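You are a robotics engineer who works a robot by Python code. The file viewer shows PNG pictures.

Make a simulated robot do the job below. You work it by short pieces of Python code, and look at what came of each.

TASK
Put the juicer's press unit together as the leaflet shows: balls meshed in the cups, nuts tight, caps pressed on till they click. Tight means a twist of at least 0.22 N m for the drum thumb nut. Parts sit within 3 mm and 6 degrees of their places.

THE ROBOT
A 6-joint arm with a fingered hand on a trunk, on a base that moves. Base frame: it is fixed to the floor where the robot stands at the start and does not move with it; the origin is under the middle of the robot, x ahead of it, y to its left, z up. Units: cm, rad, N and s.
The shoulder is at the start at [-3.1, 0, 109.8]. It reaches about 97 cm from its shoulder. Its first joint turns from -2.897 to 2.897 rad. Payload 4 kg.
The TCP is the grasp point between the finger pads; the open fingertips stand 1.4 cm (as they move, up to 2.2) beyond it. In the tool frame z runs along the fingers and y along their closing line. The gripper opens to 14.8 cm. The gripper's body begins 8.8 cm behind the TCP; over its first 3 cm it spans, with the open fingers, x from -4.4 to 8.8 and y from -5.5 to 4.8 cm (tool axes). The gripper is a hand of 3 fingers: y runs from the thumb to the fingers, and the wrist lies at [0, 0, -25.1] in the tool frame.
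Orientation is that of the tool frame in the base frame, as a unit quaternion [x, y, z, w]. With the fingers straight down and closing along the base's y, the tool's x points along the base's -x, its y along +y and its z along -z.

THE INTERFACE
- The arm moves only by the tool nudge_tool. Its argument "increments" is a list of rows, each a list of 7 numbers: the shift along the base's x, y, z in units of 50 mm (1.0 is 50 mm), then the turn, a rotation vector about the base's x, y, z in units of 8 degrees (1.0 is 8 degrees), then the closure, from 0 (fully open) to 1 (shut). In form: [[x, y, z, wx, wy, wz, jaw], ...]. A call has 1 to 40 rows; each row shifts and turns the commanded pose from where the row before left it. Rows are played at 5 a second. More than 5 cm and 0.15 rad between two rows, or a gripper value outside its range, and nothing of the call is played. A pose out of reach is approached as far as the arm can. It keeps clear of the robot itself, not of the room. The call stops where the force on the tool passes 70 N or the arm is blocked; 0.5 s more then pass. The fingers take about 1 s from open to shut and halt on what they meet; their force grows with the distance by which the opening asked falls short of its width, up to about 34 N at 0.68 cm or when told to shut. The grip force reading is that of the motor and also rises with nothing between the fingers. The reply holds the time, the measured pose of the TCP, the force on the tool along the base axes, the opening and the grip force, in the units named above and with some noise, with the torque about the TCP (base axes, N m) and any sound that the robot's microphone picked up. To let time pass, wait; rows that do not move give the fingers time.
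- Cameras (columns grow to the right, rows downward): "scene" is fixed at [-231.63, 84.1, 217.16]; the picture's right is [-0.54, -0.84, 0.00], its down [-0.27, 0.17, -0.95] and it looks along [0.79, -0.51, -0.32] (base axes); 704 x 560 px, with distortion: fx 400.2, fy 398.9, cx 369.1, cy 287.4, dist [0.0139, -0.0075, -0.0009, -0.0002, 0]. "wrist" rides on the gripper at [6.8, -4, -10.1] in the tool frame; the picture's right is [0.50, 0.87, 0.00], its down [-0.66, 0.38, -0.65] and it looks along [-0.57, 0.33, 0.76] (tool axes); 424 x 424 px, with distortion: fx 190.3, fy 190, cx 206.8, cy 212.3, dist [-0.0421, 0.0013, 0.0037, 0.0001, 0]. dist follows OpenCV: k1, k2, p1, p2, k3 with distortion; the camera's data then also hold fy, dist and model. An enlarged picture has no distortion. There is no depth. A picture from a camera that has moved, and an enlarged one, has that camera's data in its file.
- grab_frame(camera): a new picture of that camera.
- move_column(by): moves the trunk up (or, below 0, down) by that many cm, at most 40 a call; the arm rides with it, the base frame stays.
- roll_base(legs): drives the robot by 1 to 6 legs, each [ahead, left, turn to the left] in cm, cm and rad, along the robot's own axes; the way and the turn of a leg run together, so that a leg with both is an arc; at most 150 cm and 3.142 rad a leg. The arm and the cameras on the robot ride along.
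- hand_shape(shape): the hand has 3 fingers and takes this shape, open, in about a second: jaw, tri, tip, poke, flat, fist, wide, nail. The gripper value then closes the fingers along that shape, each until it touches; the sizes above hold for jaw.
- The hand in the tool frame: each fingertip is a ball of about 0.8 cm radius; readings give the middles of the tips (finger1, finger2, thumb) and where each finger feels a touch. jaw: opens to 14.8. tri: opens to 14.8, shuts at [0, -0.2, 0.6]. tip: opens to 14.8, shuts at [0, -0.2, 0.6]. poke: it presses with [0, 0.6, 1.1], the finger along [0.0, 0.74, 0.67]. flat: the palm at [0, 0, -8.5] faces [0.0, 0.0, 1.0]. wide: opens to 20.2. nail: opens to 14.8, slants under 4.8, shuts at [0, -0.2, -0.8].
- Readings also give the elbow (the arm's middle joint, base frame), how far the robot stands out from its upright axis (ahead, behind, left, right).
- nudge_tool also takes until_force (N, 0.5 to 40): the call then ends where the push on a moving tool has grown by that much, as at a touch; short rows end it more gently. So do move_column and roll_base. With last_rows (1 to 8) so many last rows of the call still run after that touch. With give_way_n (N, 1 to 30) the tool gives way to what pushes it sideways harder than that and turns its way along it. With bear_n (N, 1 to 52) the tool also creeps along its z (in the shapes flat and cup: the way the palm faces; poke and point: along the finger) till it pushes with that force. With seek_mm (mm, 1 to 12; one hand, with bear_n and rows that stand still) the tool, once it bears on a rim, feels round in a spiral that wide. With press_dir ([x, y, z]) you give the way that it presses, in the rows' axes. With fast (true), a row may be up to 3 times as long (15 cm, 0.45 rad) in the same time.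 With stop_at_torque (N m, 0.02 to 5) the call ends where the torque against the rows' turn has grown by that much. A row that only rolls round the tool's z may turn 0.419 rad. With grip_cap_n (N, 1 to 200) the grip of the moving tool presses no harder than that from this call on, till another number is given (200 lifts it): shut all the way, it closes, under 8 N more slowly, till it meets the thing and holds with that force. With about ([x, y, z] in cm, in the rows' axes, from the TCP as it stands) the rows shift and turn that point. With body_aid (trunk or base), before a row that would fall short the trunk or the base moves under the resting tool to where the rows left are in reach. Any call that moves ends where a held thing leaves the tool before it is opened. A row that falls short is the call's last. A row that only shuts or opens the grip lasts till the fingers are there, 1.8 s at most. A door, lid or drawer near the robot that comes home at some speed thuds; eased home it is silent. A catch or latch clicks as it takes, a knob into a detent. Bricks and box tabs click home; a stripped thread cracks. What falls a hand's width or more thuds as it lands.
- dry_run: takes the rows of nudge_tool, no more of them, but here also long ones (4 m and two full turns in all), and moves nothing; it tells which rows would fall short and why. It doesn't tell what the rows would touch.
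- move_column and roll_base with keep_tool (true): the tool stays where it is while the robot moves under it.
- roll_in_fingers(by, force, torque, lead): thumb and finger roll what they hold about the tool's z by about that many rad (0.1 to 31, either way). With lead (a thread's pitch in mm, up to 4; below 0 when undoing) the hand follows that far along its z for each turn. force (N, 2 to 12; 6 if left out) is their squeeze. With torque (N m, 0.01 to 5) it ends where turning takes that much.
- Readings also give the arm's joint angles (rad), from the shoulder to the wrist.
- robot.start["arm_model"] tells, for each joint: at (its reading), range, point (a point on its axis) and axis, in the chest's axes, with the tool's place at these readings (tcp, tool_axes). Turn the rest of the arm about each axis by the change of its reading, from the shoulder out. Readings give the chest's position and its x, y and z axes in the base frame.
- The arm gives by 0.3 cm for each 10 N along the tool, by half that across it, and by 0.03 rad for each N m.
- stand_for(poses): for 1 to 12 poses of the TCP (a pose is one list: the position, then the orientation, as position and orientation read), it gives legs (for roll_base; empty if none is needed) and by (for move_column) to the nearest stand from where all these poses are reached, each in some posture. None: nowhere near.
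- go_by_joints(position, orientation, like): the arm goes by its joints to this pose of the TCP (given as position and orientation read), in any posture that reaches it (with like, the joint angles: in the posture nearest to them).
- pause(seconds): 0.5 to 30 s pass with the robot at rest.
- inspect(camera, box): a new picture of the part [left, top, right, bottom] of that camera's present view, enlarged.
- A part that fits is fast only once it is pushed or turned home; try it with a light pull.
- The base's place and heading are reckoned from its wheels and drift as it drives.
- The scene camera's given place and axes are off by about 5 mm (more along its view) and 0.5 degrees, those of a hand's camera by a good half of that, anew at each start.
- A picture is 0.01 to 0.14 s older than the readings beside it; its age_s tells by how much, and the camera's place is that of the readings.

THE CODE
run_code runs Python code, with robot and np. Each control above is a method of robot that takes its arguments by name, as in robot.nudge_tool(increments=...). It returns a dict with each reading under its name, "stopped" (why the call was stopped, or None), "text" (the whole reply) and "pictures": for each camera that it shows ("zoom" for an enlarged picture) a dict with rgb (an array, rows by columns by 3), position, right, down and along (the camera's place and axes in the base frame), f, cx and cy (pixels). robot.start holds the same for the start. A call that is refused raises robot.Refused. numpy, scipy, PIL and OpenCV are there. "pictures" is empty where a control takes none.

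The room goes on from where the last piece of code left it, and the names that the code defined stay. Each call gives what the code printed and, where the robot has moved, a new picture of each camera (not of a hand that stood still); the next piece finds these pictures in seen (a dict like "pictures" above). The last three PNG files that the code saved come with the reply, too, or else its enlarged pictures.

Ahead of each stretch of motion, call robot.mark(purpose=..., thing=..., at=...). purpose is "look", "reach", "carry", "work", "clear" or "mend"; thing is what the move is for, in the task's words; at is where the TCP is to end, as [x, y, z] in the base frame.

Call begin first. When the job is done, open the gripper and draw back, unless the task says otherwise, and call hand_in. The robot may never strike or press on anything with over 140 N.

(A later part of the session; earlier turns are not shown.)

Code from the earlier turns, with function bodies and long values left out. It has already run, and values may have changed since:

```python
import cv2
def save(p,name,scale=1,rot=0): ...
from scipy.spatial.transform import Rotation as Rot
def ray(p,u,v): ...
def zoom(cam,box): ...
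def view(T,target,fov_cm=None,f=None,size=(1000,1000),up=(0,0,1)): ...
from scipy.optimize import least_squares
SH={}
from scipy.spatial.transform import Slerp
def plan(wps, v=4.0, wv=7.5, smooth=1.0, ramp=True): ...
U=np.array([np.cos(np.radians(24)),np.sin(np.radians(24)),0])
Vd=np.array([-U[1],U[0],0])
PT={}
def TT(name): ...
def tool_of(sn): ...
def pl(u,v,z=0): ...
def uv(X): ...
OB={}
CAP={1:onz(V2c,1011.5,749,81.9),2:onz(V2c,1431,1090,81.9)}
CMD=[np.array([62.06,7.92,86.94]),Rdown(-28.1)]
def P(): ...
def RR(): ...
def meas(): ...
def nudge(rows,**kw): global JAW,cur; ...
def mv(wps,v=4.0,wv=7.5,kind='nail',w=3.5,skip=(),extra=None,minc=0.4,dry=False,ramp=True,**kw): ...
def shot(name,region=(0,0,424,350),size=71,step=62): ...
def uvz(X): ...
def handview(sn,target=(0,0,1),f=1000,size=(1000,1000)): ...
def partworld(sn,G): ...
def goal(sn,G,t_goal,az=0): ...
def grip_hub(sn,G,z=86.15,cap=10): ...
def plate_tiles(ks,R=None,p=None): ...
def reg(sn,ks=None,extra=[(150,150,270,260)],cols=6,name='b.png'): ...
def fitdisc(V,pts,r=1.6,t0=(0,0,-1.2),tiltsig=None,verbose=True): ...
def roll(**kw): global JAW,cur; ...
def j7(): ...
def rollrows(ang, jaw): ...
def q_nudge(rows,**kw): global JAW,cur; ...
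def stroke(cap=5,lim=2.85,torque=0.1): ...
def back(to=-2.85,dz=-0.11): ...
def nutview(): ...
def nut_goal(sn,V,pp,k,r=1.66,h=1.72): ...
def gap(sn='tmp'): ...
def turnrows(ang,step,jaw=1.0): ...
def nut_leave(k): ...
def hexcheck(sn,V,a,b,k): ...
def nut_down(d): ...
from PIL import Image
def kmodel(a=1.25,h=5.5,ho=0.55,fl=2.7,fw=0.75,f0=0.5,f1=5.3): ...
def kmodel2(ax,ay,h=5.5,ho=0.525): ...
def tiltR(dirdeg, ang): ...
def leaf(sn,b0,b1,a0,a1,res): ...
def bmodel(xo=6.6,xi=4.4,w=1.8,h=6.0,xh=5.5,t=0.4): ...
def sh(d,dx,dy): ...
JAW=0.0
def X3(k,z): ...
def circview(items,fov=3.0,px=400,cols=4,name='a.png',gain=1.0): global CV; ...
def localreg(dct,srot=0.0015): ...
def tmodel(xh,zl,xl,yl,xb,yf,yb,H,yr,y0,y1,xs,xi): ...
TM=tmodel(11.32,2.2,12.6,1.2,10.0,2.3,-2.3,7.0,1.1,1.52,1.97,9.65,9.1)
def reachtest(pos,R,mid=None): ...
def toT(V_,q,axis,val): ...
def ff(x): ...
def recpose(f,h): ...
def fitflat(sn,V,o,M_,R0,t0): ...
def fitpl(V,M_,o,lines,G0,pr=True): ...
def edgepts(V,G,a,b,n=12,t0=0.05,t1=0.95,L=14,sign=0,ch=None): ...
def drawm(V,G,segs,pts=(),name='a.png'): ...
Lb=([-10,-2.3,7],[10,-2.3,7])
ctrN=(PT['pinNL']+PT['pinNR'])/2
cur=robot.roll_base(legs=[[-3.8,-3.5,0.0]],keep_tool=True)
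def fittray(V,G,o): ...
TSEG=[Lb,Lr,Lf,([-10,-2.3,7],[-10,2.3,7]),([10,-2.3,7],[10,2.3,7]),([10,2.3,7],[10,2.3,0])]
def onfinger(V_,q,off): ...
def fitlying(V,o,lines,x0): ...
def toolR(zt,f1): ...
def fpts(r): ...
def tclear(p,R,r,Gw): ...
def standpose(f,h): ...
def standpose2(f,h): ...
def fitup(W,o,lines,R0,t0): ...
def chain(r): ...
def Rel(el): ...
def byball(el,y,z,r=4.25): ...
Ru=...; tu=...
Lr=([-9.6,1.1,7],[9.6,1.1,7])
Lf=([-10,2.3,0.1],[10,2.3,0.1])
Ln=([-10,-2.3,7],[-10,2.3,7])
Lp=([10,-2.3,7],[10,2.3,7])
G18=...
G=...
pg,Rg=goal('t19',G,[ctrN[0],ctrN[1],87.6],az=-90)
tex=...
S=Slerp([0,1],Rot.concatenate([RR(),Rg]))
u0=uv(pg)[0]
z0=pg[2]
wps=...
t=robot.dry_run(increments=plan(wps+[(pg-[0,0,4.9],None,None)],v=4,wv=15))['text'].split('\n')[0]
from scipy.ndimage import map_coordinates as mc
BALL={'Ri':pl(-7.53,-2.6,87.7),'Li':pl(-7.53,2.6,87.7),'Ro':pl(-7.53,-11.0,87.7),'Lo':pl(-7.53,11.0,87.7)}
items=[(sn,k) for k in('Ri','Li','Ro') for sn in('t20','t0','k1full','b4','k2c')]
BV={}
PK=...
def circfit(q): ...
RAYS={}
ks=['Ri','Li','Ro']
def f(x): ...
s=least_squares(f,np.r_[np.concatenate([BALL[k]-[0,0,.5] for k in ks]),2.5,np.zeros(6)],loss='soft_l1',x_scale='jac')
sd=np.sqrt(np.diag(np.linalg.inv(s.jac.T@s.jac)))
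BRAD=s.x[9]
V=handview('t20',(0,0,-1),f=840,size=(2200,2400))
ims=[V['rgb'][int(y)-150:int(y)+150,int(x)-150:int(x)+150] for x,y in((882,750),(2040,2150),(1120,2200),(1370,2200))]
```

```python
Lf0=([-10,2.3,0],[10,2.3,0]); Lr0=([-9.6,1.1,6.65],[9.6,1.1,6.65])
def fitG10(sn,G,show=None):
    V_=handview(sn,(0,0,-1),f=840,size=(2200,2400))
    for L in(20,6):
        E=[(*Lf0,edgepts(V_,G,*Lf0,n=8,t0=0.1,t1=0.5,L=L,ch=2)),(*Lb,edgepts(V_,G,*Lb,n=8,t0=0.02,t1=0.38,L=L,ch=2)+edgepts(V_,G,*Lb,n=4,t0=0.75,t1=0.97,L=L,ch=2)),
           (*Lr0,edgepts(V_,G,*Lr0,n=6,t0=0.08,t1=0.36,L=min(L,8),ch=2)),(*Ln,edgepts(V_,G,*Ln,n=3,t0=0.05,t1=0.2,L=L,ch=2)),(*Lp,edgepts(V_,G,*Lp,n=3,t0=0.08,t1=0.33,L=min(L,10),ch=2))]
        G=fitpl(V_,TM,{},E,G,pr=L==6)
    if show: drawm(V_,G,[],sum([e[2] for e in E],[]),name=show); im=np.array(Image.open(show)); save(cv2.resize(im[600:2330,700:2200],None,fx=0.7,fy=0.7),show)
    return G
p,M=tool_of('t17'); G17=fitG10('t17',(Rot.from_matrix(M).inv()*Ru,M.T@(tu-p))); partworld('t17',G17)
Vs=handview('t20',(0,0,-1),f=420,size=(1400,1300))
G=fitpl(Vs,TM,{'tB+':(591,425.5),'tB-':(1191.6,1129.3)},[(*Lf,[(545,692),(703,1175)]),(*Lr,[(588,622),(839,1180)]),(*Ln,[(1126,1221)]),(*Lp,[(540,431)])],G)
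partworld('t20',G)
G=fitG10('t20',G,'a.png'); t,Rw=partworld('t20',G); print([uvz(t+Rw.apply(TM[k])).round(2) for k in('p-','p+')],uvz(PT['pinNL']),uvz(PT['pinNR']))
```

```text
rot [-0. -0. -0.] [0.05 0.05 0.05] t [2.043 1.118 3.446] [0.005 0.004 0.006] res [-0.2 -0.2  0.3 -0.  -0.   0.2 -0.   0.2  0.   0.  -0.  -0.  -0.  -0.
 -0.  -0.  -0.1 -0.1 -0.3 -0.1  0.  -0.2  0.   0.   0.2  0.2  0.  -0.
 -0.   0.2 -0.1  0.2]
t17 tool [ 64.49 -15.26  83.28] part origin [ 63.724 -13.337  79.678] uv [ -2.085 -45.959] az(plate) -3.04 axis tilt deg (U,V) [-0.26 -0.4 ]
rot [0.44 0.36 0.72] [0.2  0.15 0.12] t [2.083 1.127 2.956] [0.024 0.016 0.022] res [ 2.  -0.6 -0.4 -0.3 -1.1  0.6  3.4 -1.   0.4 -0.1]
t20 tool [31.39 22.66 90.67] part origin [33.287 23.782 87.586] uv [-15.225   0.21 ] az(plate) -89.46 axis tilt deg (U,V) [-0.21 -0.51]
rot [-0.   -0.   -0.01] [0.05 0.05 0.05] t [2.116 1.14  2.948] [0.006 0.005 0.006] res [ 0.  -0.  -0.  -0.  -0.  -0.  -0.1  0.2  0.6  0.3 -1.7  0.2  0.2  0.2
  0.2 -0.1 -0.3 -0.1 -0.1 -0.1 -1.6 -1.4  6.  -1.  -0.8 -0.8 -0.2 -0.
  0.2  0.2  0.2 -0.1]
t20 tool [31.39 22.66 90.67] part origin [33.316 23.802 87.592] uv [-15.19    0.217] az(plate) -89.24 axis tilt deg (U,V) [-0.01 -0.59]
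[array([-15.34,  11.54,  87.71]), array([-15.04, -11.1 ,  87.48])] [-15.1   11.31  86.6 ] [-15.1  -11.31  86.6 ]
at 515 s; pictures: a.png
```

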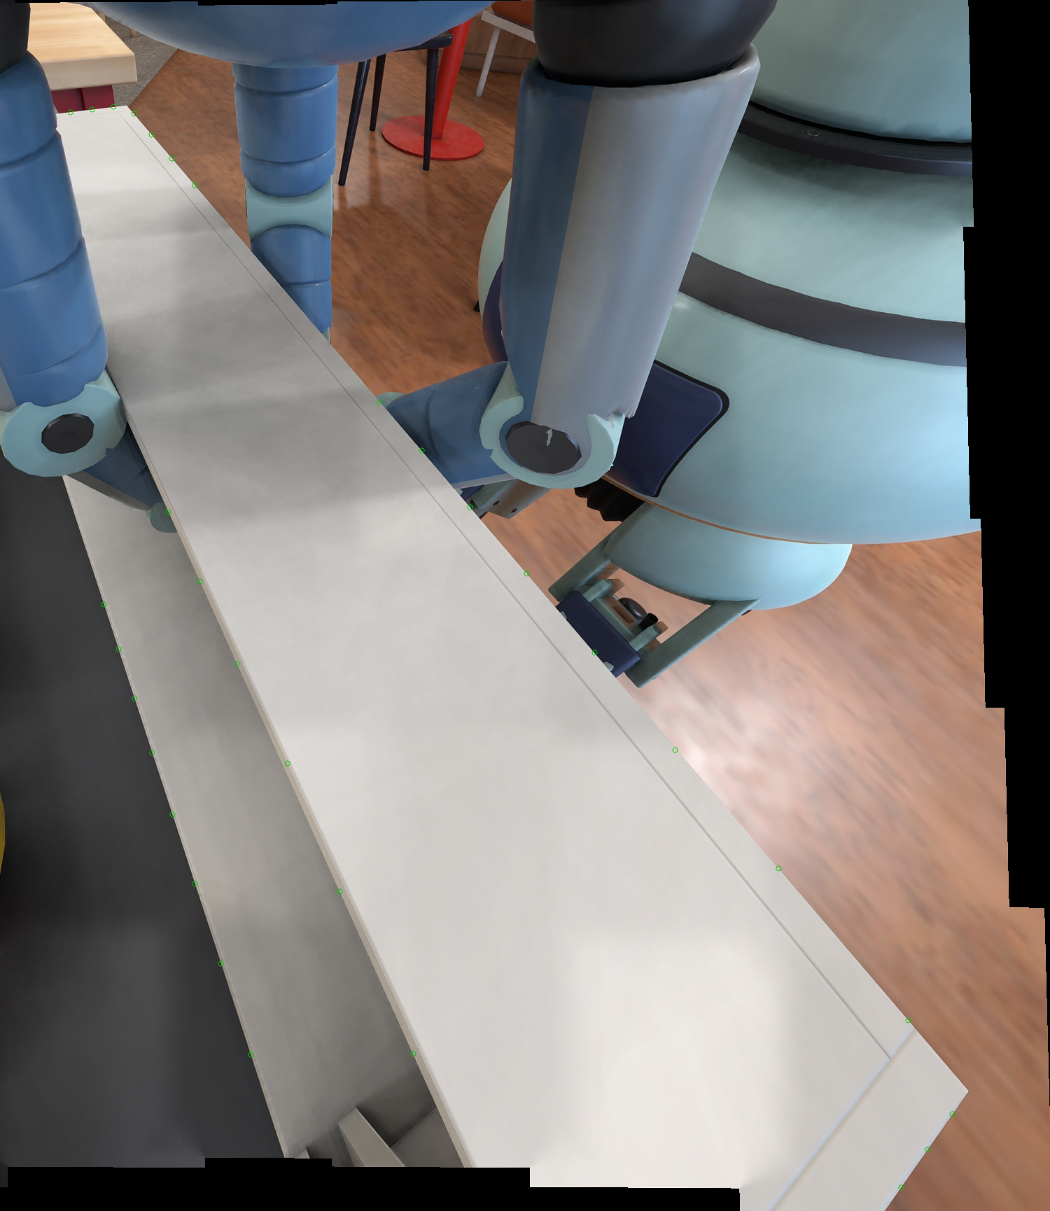

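```python
p,M=tool_of('t17'); Rb_=(Rot.from_matrix(M)*G17[0]); Rflat=Rot.from_euler('z',Rb_.as_euler('ZYX')[0]); bias=Rb_.inv()*Rflat
Gc=(G[0]*bias,G[1]+G[0].apply([-0.04,0,7])-(G[0]*bias).apply([0,0,7]))
pg,Rg=goal('t20',Gc,[ctrN[0],ctrN[1],87.0],az=-90)
rows=plan([(pg,Rg,None)],v=0.25,wv=0.5,ramp=False)+[[0,0,-0.2/5,0,0,0,1.0]]*6+[[0,0,-0.35/5,0,0,0,1.0]]*6+[[0,0,-0.2/5,0,0,0,1.0]]*4
z0=P()[2]; nudge(rows,until_force=4); print('down',z0-meas()[0][2],cur['fingertips'])
shot('t21')
V=handview('t21',(0,0,-1),f=420,size=(1400,1300)); drawm(V,G,TSEG)
z=zoom('scene',[205,335,255,375]); save(z['rgb'],'b.png')
```

```text
t20 tool [31.39 22.66 90.67] part origin [33.241 23.844 87.593] uv [-15.242   0.286] az(plate) -89.24 axis tilt deg (U,V) [ 0.41 -0.82]
delta [ 0.19 -0.15 -0.6 ] [-0.6  -0.7  -0.76]
t 517.1 p [31.74, 22.52, 89.5] yaw -123.2 tilt [-0.043 -0.021] F [-1.6, 0.9, 0.1] T [-0.01, 0.05, 0.0] w 0.78 g 20.1 STOP stopped in row 9: the force on the tool changed by as much as was asked; the commanded pose now lies on the row's line, as far along as the tool got
    touch: [[0.28, 0.06, 0.62], [-0.2, -0.12, 0.38], [0.07, -0.65, 0.21]]
    joints allow a turn about the tool's z of: [1.745, -4.189]
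    stopped in row 9: the force on the tool changed by as much as was asked; the commanded pose now lies on the row's line, as far along as the tool got
down 1.3195935848742408 [[0.7, 0.33, 0.57], [-0.53, -0.1, 0.46], [0.02, -1.13, 0.3]]
at 517 s; pictures: scene, wrist, a.png, b.png
```

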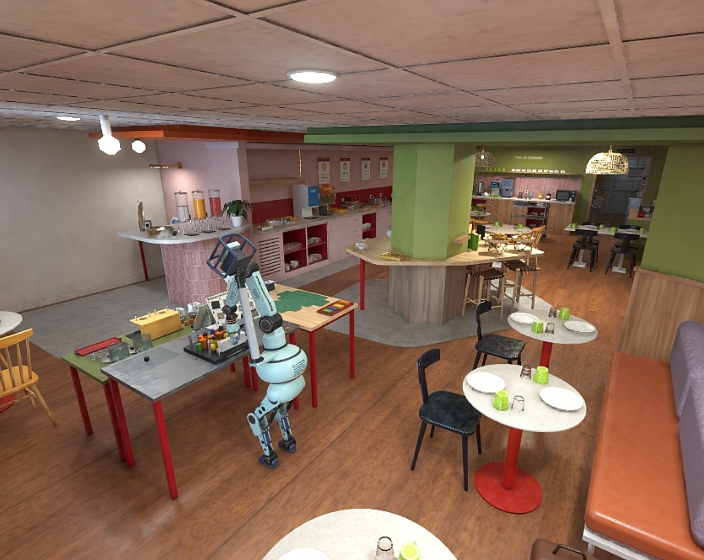

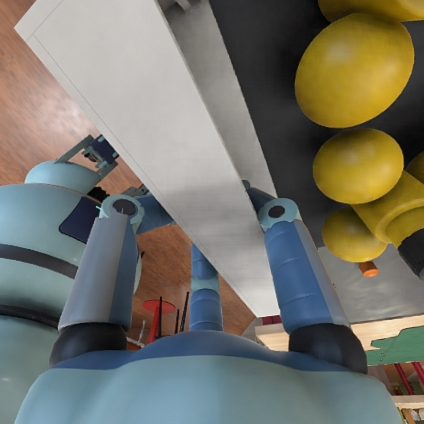

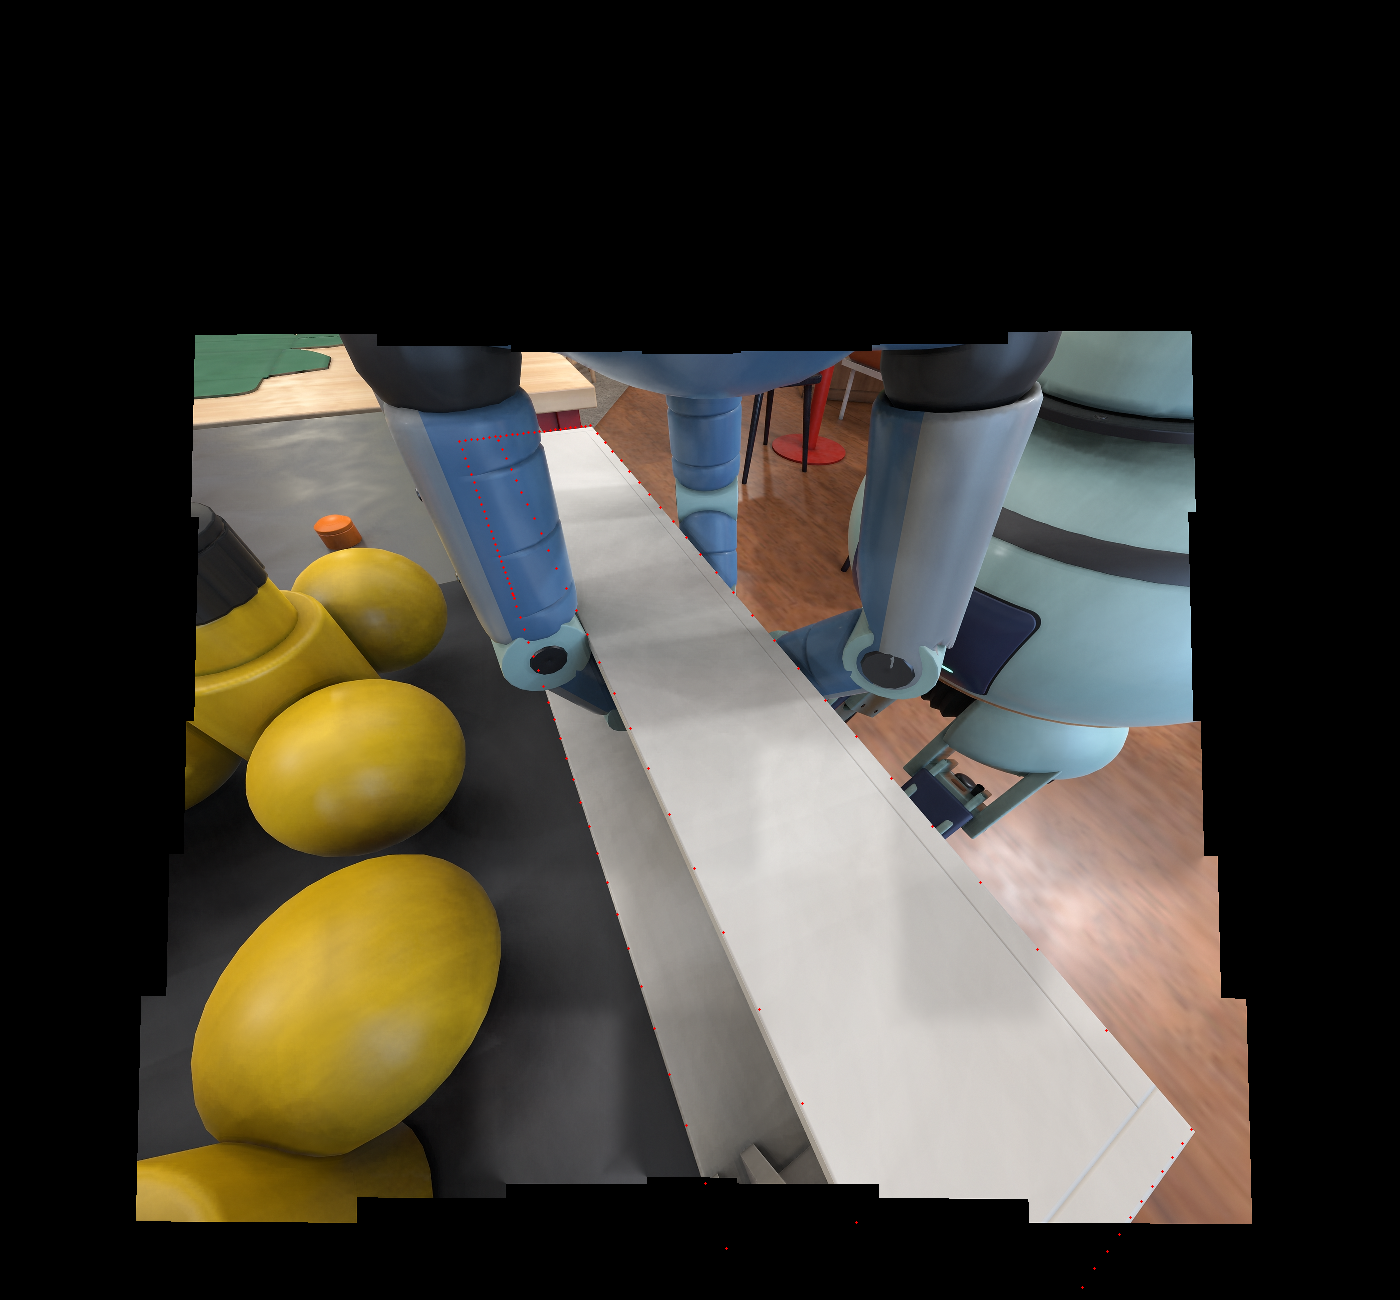

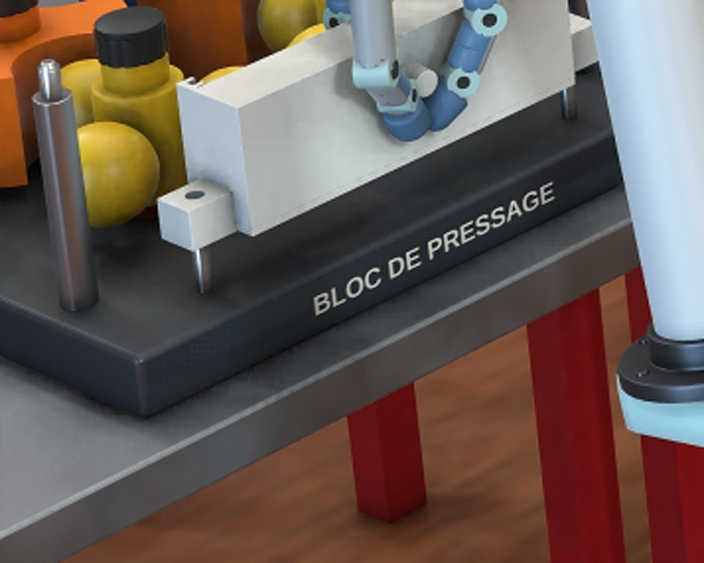

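```python
def regballs(sn,ks=('Ri','Li','Ro'),L=25):
    for it in range(2):
        RY=[]
        for k in ks:
            v=view(TT(sn),BALL[k],fov_cm=6.6,size=(396,396)); im=v['rgb'].astype(np.float32); g=cv2.GaussianBlur((im[...,0]+im[...,1])/2-im[...,2],(0,0),1.0)
            D_=np.linalg.norm(BALL[k]-v['position']); r=v['f']*BRAD/np.sqrt(D_**2-BRAD**2)
            for a in np.radians(np.arange(0,360,6)):
                d=np.array([np.cos(a),np.sin(a)]); s_=r+np.arange(-L,L+.01,0.25); pr=mc(g,[198+s_*d[1],198+s_*d[0]],order=1,mode='nearest'); j=np.argmin(np.gradient(pr))
                if 8<j<len(s_)-9 and pr[j-8]>25 and pr[j+8]<0.4*pr[j-8] and im[int(198+(s_[j]+3)*d[1]),int(198+(s_[j]+3)*d[0])].sum()>0:
                    x=ray(v,*(198+s_[j]*d)); RY.append((k,x/np.linalg.norm(x)))
        o_=v['position']; D=np.array([x for k,x in RY]); C=np.array([BALL[k] for k,x in RY])
        f=lambda x:np.r_[(np.linalg.norm(np.cross(Rot.from_rotvec(x[3:]).apply(D),C-o_-x[:3]),axis=1)-BRAD)/0.03,x[3:5]/0.001,x[5]/0.002]
        s=least_squares(f,np.zeros(6),loss='soft_l1',x_scale='jac'); SH[sn]['dp']=SH[sn].get('dp',np.zeros(6))+s.x; L=8
    print(sn,'n',len(RY),'dp',SH[sn]['dp'][:3].round(3),np.degrees(SH[sn]['dp'][3:]).round(2),'rms',np.sqrt(np.mean(s.fun**2))*0.03)
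SH['t21']['dp']=SH['t20']['dp'].copy()*0.5
regballs('t21')
G=fitG10('t21',G); Gc=(G[0]*bias,G[1]+G[0].apply([-0.04,0,7])-(G[0]*bias).apply([0,0,7]))
t,Rw=partworld('t21',Gc); print([uvz(t+Rw.apply(TM[k])).round(2) for k in('p-','p+')],uvz(PT['pinNL']),uvz(PT['pinNR']))
z=zoom('scene',[213,346,225,358]); z2=zoom('scene',[240,334,252,346]); save(np.hstack([z['rgb'],z2['rgb']]),'b.png')
```

```text
t21 n 133 dp [-0.252  0.193 -0.084] [ 0.03  0.01 -0.05] rms 0.006773027031801965
rot [-0.   -0.01  0.01] [0.05 0.05 0.05] t [2.124 1.122 2.936] [0.006 0.005 0.006] res [-0.  -0.   0.  -0.2  0.   0.1  0.1  0.1  0.   0.  -0.2  0.1  0.1  0.1
  0.1 -0.2 -0.2 -0.2 -0.2 -0.2 -1.7 -1.4  6.1 -0.9 -0.6 -0.9 -0.3 -0.
  0.3  0.1  0.1  0.1]
t21 tool [31.62 22.51 89.42] part origin [33.521 23.66  86.373] uv [-1.5059e+01  5.0000e-03] az(plate) -90.01 axis tilt deg (U,V) [-0.11 -0.2 ]
[array([-15.06,  11.32,  86.41]), array([-15.06, -11.32,  86.33])] [-15.1   11.31  86.6 ] [-15.1  -11.31  86.6 ]
at 517 s; pictures: b.png
```

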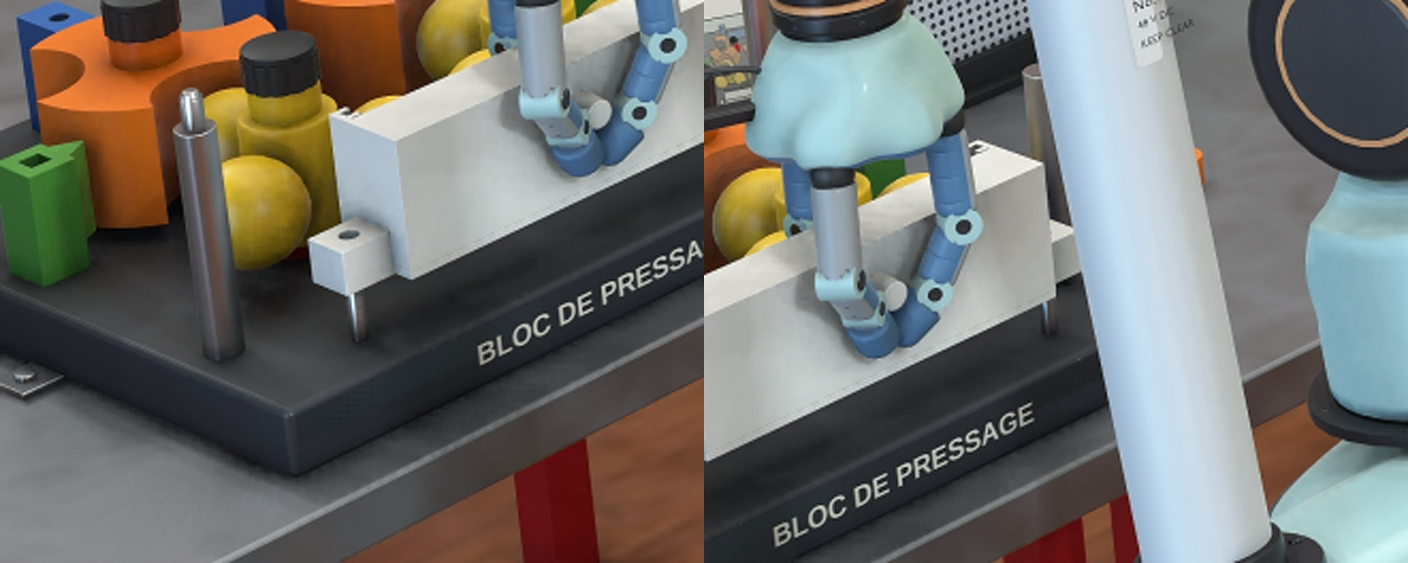

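```python
d=-0.05*U+0.04*Vd
rows=[[d[0]/5,d[1]/5,-0.1/5,0,0,0,1.0]]+[[0,0,-0.2/5,0,0,0,1.0]]*4+[[0,0,-0.35/5,0,0,0,1.0]]*5+[[0,0,-0.2/5,0,0,0,1.0]]*4
z0=P()[2]; nudge(rows,until_force=8); print('down',z0-meas()[0][2],cur['fingertips'])
shot('t22'); SH['t22']['dp']=SH['t21']['dp'].copy()
G=fitG10('t22',G); Gc=(G[0]*bias,G[1]+G[0].apply([-0.04,0,7])-(G[0]*bias).apply([0,0,7]))
regballs('t22',ks=('Ri','Li','Ro'))
t,Rw=partworld('t22',Gc); print([uvz(t+Rw.apply(TM[k])).round(2) for k in('p-','p+')])
z=zoom('scene',[205,335,255,375]); save(z['rgb'],'b.png')
```

```text
t 520.5 p [31.76, 22.53, 86.57] yaw -123.2 tilt [-0.044 -0.019] F [0.3, 1.0, -1.6] T [0.01, 0.04, -0.02] w 0.78 g 19.9 STOP stopped in row 14: the force on the tool changed by as much as was asked; the commanded pose now lies on the row's line, as far along as the tool got
    touch: [[0.26, 0.09, 0.62], [-0.18, 0.07, 0.44], [0.13, -0.64, 0.29]]
    joints allow a turn about the tool's z of: [1.745, -4.189]
    stopped in row 14: the force on the tool changed by as much as was asked; the commanded pose now lies on the row's line, as far along as the tool got
down 2.930000000000007 [[0.7, 0.29, 0.5], [-0.52, -0.11, 0.4], [-0.03, -1.07, 0.3]]
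rot [ 0.  0. -0.] [0.04 0.04 0.04] t [2.123 1.123 2.931] [0.005 0.004 0.005] res [ 0.   0.   0.  -0.  -0.  -0.  -0.  -0.  -0.1 -0.1 -0.1  0.2 -0.   0.2
 -0.  -0.  -0.  -0.  -0.  -0.  -0.  -0.  -0.  -0.   0.2 -0.   0.  -0.
 -0.   0.   0.   0. ]
t22 n 94 dp [-0.079  0.012  0.005] [ 0.04  0.02 -0.05] rms 0.005794753983857741
t22 tool [31.57 22.54 86.45] part origin [33.465 23.687 83.407] uv [-15.099   0.052] az(plate) -90.08 axis tilt deg (U,V) [ 0.11 -0.29]
[array([-15.08,  11.37,  83.46]), array([-15.11, -11.27,  83.35])]
at 521 s; pictures: scene, wrist, b.png
```

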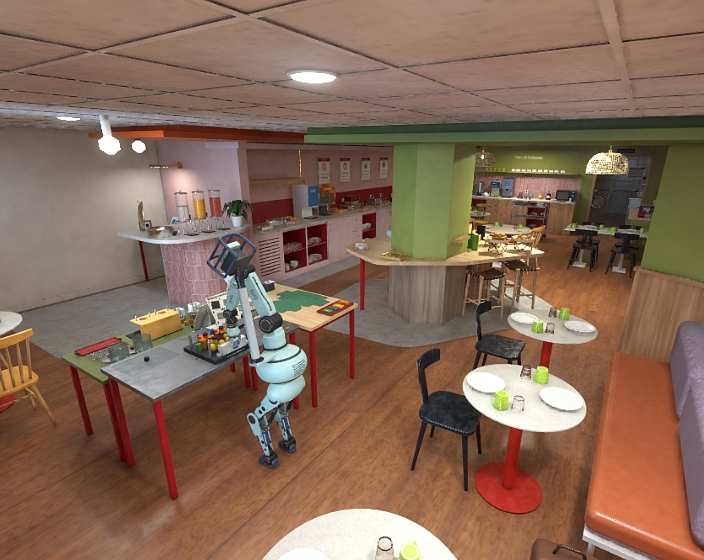

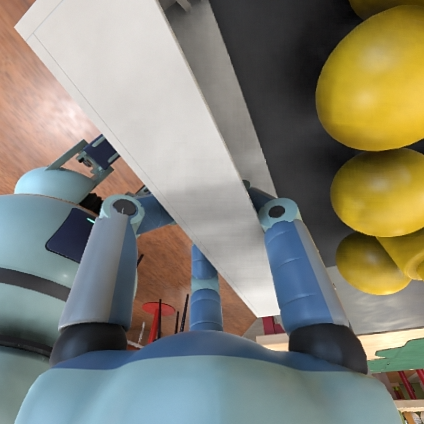

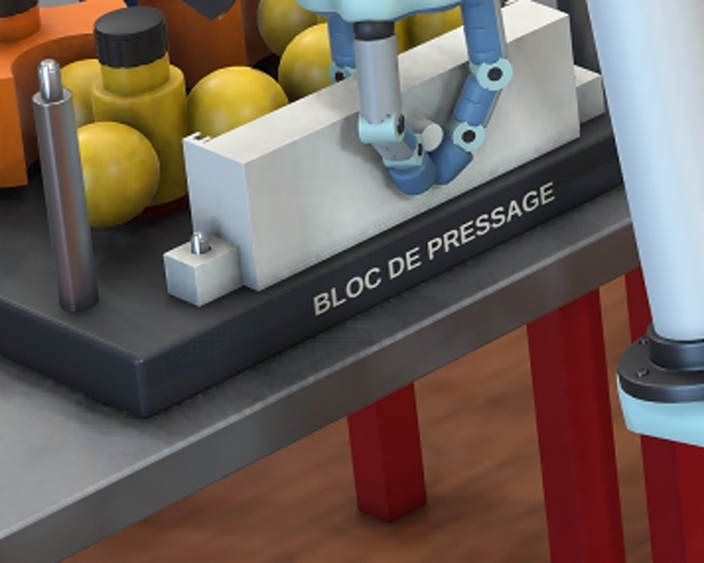

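```python
import inspect as _i
print({k:(v if not isinstance(v,(dict,)) else '...') for k,v in cur.items() if k not in('pictures','text')})
print(cur['text'])
print(CMD, JAW)
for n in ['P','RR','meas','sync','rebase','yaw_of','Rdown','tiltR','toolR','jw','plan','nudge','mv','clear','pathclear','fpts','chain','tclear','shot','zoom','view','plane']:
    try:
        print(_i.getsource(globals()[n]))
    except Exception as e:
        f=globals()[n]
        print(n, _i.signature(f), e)
print(OB)
print(list(SH.keys()))
```

```text
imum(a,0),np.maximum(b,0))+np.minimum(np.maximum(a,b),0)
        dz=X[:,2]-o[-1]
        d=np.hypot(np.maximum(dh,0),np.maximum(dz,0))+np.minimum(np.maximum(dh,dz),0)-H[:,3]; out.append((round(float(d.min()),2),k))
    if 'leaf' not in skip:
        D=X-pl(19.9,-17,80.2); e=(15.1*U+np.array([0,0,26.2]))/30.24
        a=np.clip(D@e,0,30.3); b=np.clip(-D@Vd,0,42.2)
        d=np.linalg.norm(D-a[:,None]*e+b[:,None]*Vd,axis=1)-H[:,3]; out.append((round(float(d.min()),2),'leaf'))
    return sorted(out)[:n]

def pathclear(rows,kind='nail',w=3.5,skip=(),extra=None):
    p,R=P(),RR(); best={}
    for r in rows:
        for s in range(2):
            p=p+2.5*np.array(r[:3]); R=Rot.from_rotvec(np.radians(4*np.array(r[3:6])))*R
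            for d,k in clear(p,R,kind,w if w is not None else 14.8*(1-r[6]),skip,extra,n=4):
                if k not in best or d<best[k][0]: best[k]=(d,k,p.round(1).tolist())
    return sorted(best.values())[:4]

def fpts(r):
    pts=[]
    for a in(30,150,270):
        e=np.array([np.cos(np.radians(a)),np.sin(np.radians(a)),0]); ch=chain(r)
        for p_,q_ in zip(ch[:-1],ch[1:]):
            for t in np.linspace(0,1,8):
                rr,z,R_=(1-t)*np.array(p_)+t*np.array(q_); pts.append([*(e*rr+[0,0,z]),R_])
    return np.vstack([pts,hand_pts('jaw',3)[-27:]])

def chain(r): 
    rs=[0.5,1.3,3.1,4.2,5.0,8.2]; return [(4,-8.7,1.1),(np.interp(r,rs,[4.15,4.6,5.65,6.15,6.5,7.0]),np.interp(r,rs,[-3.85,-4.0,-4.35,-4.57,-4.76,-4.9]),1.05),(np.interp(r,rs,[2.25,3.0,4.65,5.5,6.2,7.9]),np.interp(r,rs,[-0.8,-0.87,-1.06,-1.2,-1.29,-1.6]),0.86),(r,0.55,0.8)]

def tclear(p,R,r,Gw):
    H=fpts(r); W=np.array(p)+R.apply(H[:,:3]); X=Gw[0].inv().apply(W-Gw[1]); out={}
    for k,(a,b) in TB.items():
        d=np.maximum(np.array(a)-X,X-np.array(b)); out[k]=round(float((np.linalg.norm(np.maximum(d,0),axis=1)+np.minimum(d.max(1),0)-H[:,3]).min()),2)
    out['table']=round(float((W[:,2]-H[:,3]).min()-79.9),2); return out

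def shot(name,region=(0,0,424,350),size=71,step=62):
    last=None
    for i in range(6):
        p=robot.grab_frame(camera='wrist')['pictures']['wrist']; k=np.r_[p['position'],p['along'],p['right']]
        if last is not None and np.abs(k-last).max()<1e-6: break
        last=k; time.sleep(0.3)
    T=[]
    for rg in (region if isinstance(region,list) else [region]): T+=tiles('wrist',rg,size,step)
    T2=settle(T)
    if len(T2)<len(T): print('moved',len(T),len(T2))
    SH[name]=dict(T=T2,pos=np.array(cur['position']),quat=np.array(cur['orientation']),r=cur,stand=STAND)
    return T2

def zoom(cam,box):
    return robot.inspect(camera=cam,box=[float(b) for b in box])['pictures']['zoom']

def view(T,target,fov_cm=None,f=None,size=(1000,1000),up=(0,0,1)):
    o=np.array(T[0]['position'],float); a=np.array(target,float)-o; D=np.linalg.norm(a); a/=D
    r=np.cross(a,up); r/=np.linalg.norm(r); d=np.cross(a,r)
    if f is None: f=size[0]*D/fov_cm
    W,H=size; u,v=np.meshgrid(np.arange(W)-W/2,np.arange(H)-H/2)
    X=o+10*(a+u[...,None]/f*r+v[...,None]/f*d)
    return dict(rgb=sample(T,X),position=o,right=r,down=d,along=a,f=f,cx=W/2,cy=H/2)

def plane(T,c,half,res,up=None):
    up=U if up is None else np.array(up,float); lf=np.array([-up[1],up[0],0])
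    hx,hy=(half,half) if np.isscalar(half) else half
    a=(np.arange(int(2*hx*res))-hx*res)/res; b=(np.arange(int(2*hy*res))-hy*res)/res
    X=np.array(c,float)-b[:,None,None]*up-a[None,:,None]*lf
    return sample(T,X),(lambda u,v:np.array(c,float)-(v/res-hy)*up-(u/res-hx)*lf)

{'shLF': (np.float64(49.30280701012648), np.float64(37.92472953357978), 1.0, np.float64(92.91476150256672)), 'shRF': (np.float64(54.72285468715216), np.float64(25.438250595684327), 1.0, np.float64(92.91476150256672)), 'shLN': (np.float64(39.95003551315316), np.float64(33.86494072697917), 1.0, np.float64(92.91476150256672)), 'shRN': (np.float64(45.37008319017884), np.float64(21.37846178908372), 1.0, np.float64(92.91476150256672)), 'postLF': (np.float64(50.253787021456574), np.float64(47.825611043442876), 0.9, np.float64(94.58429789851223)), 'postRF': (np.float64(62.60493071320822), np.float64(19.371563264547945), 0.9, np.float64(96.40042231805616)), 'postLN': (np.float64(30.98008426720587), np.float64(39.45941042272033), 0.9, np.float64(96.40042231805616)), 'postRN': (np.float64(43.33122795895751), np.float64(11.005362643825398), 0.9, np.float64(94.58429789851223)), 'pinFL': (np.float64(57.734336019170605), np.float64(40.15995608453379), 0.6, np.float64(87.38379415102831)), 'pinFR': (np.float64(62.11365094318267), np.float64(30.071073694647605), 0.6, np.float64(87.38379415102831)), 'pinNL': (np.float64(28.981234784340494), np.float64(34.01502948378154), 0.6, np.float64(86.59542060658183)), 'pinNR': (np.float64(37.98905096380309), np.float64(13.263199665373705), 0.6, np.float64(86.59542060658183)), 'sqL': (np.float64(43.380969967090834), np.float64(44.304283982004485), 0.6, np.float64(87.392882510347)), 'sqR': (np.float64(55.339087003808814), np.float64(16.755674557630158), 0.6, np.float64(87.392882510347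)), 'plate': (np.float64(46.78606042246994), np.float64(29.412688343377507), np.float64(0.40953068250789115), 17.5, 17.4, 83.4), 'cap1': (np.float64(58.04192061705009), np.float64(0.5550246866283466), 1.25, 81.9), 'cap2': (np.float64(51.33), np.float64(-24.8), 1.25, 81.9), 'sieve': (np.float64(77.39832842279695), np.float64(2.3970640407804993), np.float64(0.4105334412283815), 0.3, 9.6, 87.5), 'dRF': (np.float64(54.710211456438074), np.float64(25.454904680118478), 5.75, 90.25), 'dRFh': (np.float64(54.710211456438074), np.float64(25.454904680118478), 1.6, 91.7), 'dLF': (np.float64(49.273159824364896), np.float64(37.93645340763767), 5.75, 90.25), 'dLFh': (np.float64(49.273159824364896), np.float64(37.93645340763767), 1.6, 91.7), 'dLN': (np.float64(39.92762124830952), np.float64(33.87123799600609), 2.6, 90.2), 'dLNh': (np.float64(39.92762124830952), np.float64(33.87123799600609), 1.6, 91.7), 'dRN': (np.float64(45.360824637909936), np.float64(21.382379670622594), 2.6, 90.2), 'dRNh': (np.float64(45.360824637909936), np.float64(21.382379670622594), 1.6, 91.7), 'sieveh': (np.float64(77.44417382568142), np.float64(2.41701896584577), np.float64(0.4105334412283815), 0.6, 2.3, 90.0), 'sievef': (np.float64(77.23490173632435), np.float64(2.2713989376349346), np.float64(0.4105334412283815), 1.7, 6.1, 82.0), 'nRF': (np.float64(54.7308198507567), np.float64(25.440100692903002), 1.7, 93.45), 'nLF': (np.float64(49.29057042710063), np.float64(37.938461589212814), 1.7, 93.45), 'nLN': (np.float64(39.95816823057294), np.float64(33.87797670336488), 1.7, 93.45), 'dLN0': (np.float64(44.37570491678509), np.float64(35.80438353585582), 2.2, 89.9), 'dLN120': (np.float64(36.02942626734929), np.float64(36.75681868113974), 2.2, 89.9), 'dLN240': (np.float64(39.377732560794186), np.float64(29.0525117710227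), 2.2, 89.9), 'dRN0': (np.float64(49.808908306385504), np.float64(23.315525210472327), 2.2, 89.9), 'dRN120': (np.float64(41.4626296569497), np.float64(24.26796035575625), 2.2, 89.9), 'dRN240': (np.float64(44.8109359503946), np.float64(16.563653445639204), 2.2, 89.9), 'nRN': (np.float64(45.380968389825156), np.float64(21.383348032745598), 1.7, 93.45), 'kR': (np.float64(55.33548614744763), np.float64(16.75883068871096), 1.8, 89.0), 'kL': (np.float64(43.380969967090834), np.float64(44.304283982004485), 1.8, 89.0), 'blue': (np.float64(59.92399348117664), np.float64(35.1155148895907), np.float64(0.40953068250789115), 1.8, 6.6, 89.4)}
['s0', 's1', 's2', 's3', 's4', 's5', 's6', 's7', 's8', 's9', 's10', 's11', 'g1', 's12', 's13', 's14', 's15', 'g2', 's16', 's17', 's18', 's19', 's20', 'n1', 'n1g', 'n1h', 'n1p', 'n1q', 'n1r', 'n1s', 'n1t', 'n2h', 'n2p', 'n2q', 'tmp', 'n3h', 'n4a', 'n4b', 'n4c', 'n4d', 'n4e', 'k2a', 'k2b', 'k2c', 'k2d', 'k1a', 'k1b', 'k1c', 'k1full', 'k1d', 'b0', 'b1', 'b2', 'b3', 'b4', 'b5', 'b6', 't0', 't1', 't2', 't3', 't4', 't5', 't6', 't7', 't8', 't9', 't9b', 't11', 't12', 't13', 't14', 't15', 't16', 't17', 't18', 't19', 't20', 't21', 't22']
at 521 s; pictures: none, as the robot has not moved
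```

```python
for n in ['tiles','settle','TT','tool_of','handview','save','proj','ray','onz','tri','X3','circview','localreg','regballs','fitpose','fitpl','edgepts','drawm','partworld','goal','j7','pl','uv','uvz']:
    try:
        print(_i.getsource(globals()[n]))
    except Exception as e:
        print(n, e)
print(Rtray.as_euler('ZYX',degrees=True),ttray,uvz(ttray))
```

```text
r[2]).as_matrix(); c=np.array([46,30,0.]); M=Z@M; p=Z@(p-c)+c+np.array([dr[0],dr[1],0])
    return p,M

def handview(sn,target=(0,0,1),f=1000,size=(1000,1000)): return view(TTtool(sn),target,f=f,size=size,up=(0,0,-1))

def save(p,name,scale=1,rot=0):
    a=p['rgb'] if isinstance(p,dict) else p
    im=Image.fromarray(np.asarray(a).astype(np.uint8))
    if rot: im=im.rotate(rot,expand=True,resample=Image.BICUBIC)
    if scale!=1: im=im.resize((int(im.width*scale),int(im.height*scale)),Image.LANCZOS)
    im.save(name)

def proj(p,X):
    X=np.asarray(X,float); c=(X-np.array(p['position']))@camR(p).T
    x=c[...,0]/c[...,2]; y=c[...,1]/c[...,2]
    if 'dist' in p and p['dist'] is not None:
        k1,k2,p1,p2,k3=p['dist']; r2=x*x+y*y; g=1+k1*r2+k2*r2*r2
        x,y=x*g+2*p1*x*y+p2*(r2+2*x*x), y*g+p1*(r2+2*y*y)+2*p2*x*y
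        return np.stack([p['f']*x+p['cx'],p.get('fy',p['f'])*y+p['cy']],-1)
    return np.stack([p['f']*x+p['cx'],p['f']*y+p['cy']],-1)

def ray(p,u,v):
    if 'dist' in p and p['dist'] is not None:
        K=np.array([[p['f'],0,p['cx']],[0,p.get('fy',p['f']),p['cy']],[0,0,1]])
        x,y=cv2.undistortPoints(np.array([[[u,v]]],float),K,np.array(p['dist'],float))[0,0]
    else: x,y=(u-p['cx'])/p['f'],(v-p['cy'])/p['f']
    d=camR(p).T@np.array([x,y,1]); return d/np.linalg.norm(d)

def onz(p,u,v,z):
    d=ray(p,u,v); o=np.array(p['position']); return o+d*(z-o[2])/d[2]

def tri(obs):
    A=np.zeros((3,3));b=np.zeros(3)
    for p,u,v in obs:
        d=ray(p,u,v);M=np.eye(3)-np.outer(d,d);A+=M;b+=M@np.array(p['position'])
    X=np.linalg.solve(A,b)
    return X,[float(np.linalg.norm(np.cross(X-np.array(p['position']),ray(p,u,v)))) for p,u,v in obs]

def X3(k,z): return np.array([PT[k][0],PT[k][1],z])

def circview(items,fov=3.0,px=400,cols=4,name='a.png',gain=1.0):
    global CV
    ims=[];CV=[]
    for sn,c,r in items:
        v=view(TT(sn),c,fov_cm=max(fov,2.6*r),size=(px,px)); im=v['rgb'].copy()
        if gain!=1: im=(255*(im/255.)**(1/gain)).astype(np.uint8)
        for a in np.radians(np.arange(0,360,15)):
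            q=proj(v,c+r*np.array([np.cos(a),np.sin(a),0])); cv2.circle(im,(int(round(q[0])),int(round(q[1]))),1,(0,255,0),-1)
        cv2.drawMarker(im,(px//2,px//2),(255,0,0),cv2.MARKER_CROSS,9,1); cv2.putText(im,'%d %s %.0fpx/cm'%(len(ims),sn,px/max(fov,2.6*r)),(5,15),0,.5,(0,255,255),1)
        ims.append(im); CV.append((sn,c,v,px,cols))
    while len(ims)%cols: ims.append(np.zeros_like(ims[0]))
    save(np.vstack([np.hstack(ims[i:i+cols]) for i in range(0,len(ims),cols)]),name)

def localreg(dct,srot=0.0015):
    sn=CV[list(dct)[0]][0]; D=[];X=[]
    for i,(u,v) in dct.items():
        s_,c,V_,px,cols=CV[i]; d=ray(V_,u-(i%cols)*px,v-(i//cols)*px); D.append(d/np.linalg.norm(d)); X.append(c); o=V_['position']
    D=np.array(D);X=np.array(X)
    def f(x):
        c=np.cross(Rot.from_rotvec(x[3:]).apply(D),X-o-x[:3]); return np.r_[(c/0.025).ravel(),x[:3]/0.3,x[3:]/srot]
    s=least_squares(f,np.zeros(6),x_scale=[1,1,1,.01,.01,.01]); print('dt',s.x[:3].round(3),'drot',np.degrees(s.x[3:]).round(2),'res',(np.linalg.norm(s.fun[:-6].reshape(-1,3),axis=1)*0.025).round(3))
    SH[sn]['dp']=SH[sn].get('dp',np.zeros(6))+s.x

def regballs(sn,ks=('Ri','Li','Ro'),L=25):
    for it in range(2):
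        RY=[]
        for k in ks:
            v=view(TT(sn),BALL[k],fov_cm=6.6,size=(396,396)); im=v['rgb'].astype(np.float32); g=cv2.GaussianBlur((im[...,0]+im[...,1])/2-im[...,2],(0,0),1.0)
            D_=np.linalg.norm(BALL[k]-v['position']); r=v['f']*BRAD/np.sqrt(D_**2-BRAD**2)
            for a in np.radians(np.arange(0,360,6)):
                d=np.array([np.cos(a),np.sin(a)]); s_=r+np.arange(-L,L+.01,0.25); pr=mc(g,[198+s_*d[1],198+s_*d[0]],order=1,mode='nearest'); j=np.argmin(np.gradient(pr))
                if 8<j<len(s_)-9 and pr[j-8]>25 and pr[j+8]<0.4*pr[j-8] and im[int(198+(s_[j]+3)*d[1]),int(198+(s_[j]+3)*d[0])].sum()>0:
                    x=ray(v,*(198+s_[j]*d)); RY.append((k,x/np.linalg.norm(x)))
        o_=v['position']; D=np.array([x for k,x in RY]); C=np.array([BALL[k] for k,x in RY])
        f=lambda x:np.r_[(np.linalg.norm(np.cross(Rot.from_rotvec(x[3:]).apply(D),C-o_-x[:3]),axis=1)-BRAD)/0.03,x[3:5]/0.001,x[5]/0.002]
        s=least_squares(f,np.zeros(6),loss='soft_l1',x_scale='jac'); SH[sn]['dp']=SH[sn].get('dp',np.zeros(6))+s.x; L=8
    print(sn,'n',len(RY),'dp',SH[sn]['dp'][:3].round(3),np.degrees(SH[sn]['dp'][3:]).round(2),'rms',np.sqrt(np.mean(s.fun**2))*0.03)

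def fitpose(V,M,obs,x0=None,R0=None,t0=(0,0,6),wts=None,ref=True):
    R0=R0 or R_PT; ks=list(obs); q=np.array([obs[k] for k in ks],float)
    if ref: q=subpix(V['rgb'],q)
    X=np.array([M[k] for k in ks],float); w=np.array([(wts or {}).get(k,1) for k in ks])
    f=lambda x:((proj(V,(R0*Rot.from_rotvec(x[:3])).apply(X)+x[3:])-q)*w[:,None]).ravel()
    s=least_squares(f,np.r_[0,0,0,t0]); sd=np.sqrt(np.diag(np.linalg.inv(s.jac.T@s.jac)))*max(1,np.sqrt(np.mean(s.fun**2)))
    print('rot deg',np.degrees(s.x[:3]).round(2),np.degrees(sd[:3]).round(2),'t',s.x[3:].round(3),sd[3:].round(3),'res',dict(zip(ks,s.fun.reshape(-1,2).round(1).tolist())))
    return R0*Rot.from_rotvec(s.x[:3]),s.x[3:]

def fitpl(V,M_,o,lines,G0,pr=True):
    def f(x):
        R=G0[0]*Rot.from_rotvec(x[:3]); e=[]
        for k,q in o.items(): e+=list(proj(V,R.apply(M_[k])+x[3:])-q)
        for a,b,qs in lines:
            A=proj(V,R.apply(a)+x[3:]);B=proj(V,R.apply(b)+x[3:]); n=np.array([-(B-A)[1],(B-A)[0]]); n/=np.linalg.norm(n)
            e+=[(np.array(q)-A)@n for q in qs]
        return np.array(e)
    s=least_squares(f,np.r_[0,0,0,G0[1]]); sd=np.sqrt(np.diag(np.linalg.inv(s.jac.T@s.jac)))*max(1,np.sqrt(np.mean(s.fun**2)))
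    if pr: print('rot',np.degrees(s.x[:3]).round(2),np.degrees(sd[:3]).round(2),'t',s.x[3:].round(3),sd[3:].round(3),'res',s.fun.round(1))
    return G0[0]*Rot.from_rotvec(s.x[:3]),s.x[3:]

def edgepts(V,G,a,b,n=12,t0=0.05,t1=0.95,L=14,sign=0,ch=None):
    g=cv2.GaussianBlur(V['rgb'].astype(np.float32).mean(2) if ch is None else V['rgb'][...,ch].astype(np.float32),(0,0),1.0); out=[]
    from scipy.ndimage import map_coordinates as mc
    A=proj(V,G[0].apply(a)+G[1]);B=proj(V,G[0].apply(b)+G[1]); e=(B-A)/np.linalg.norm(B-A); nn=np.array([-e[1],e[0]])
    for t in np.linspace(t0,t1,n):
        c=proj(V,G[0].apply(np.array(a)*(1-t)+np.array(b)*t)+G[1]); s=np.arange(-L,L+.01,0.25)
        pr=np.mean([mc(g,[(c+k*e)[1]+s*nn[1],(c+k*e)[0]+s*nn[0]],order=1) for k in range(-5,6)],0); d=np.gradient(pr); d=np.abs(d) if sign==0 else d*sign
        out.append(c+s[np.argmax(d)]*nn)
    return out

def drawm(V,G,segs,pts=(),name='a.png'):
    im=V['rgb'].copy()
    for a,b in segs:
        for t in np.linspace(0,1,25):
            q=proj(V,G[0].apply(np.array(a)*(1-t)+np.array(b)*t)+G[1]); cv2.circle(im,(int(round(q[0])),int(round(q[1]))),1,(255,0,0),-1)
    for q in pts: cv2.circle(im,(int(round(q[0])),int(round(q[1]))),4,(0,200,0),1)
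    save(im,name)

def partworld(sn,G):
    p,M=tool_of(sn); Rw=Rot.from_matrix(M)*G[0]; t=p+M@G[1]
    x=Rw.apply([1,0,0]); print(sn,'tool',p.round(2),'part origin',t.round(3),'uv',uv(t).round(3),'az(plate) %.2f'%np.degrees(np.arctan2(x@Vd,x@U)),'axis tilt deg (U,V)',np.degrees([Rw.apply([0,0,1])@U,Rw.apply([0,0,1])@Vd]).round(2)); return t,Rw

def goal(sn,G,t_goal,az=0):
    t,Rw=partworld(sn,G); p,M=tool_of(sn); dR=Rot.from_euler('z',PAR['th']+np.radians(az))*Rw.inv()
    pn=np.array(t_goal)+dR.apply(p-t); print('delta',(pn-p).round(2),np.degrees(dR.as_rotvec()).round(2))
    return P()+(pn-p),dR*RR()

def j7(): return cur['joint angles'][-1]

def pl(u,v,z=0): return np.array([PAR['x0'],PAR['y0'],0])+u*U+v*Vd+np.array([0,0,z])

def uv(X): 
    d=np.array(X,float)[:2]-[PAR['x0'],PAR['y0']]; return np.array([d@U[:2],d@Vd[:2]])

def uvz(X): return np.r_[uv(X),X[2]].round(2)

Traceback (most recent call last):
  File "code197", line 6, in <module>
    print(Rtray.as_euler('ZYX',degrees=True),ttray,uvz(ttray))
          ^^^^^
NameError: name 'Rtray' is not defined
at 521 s; pictures: none, as the robot has not moved
```

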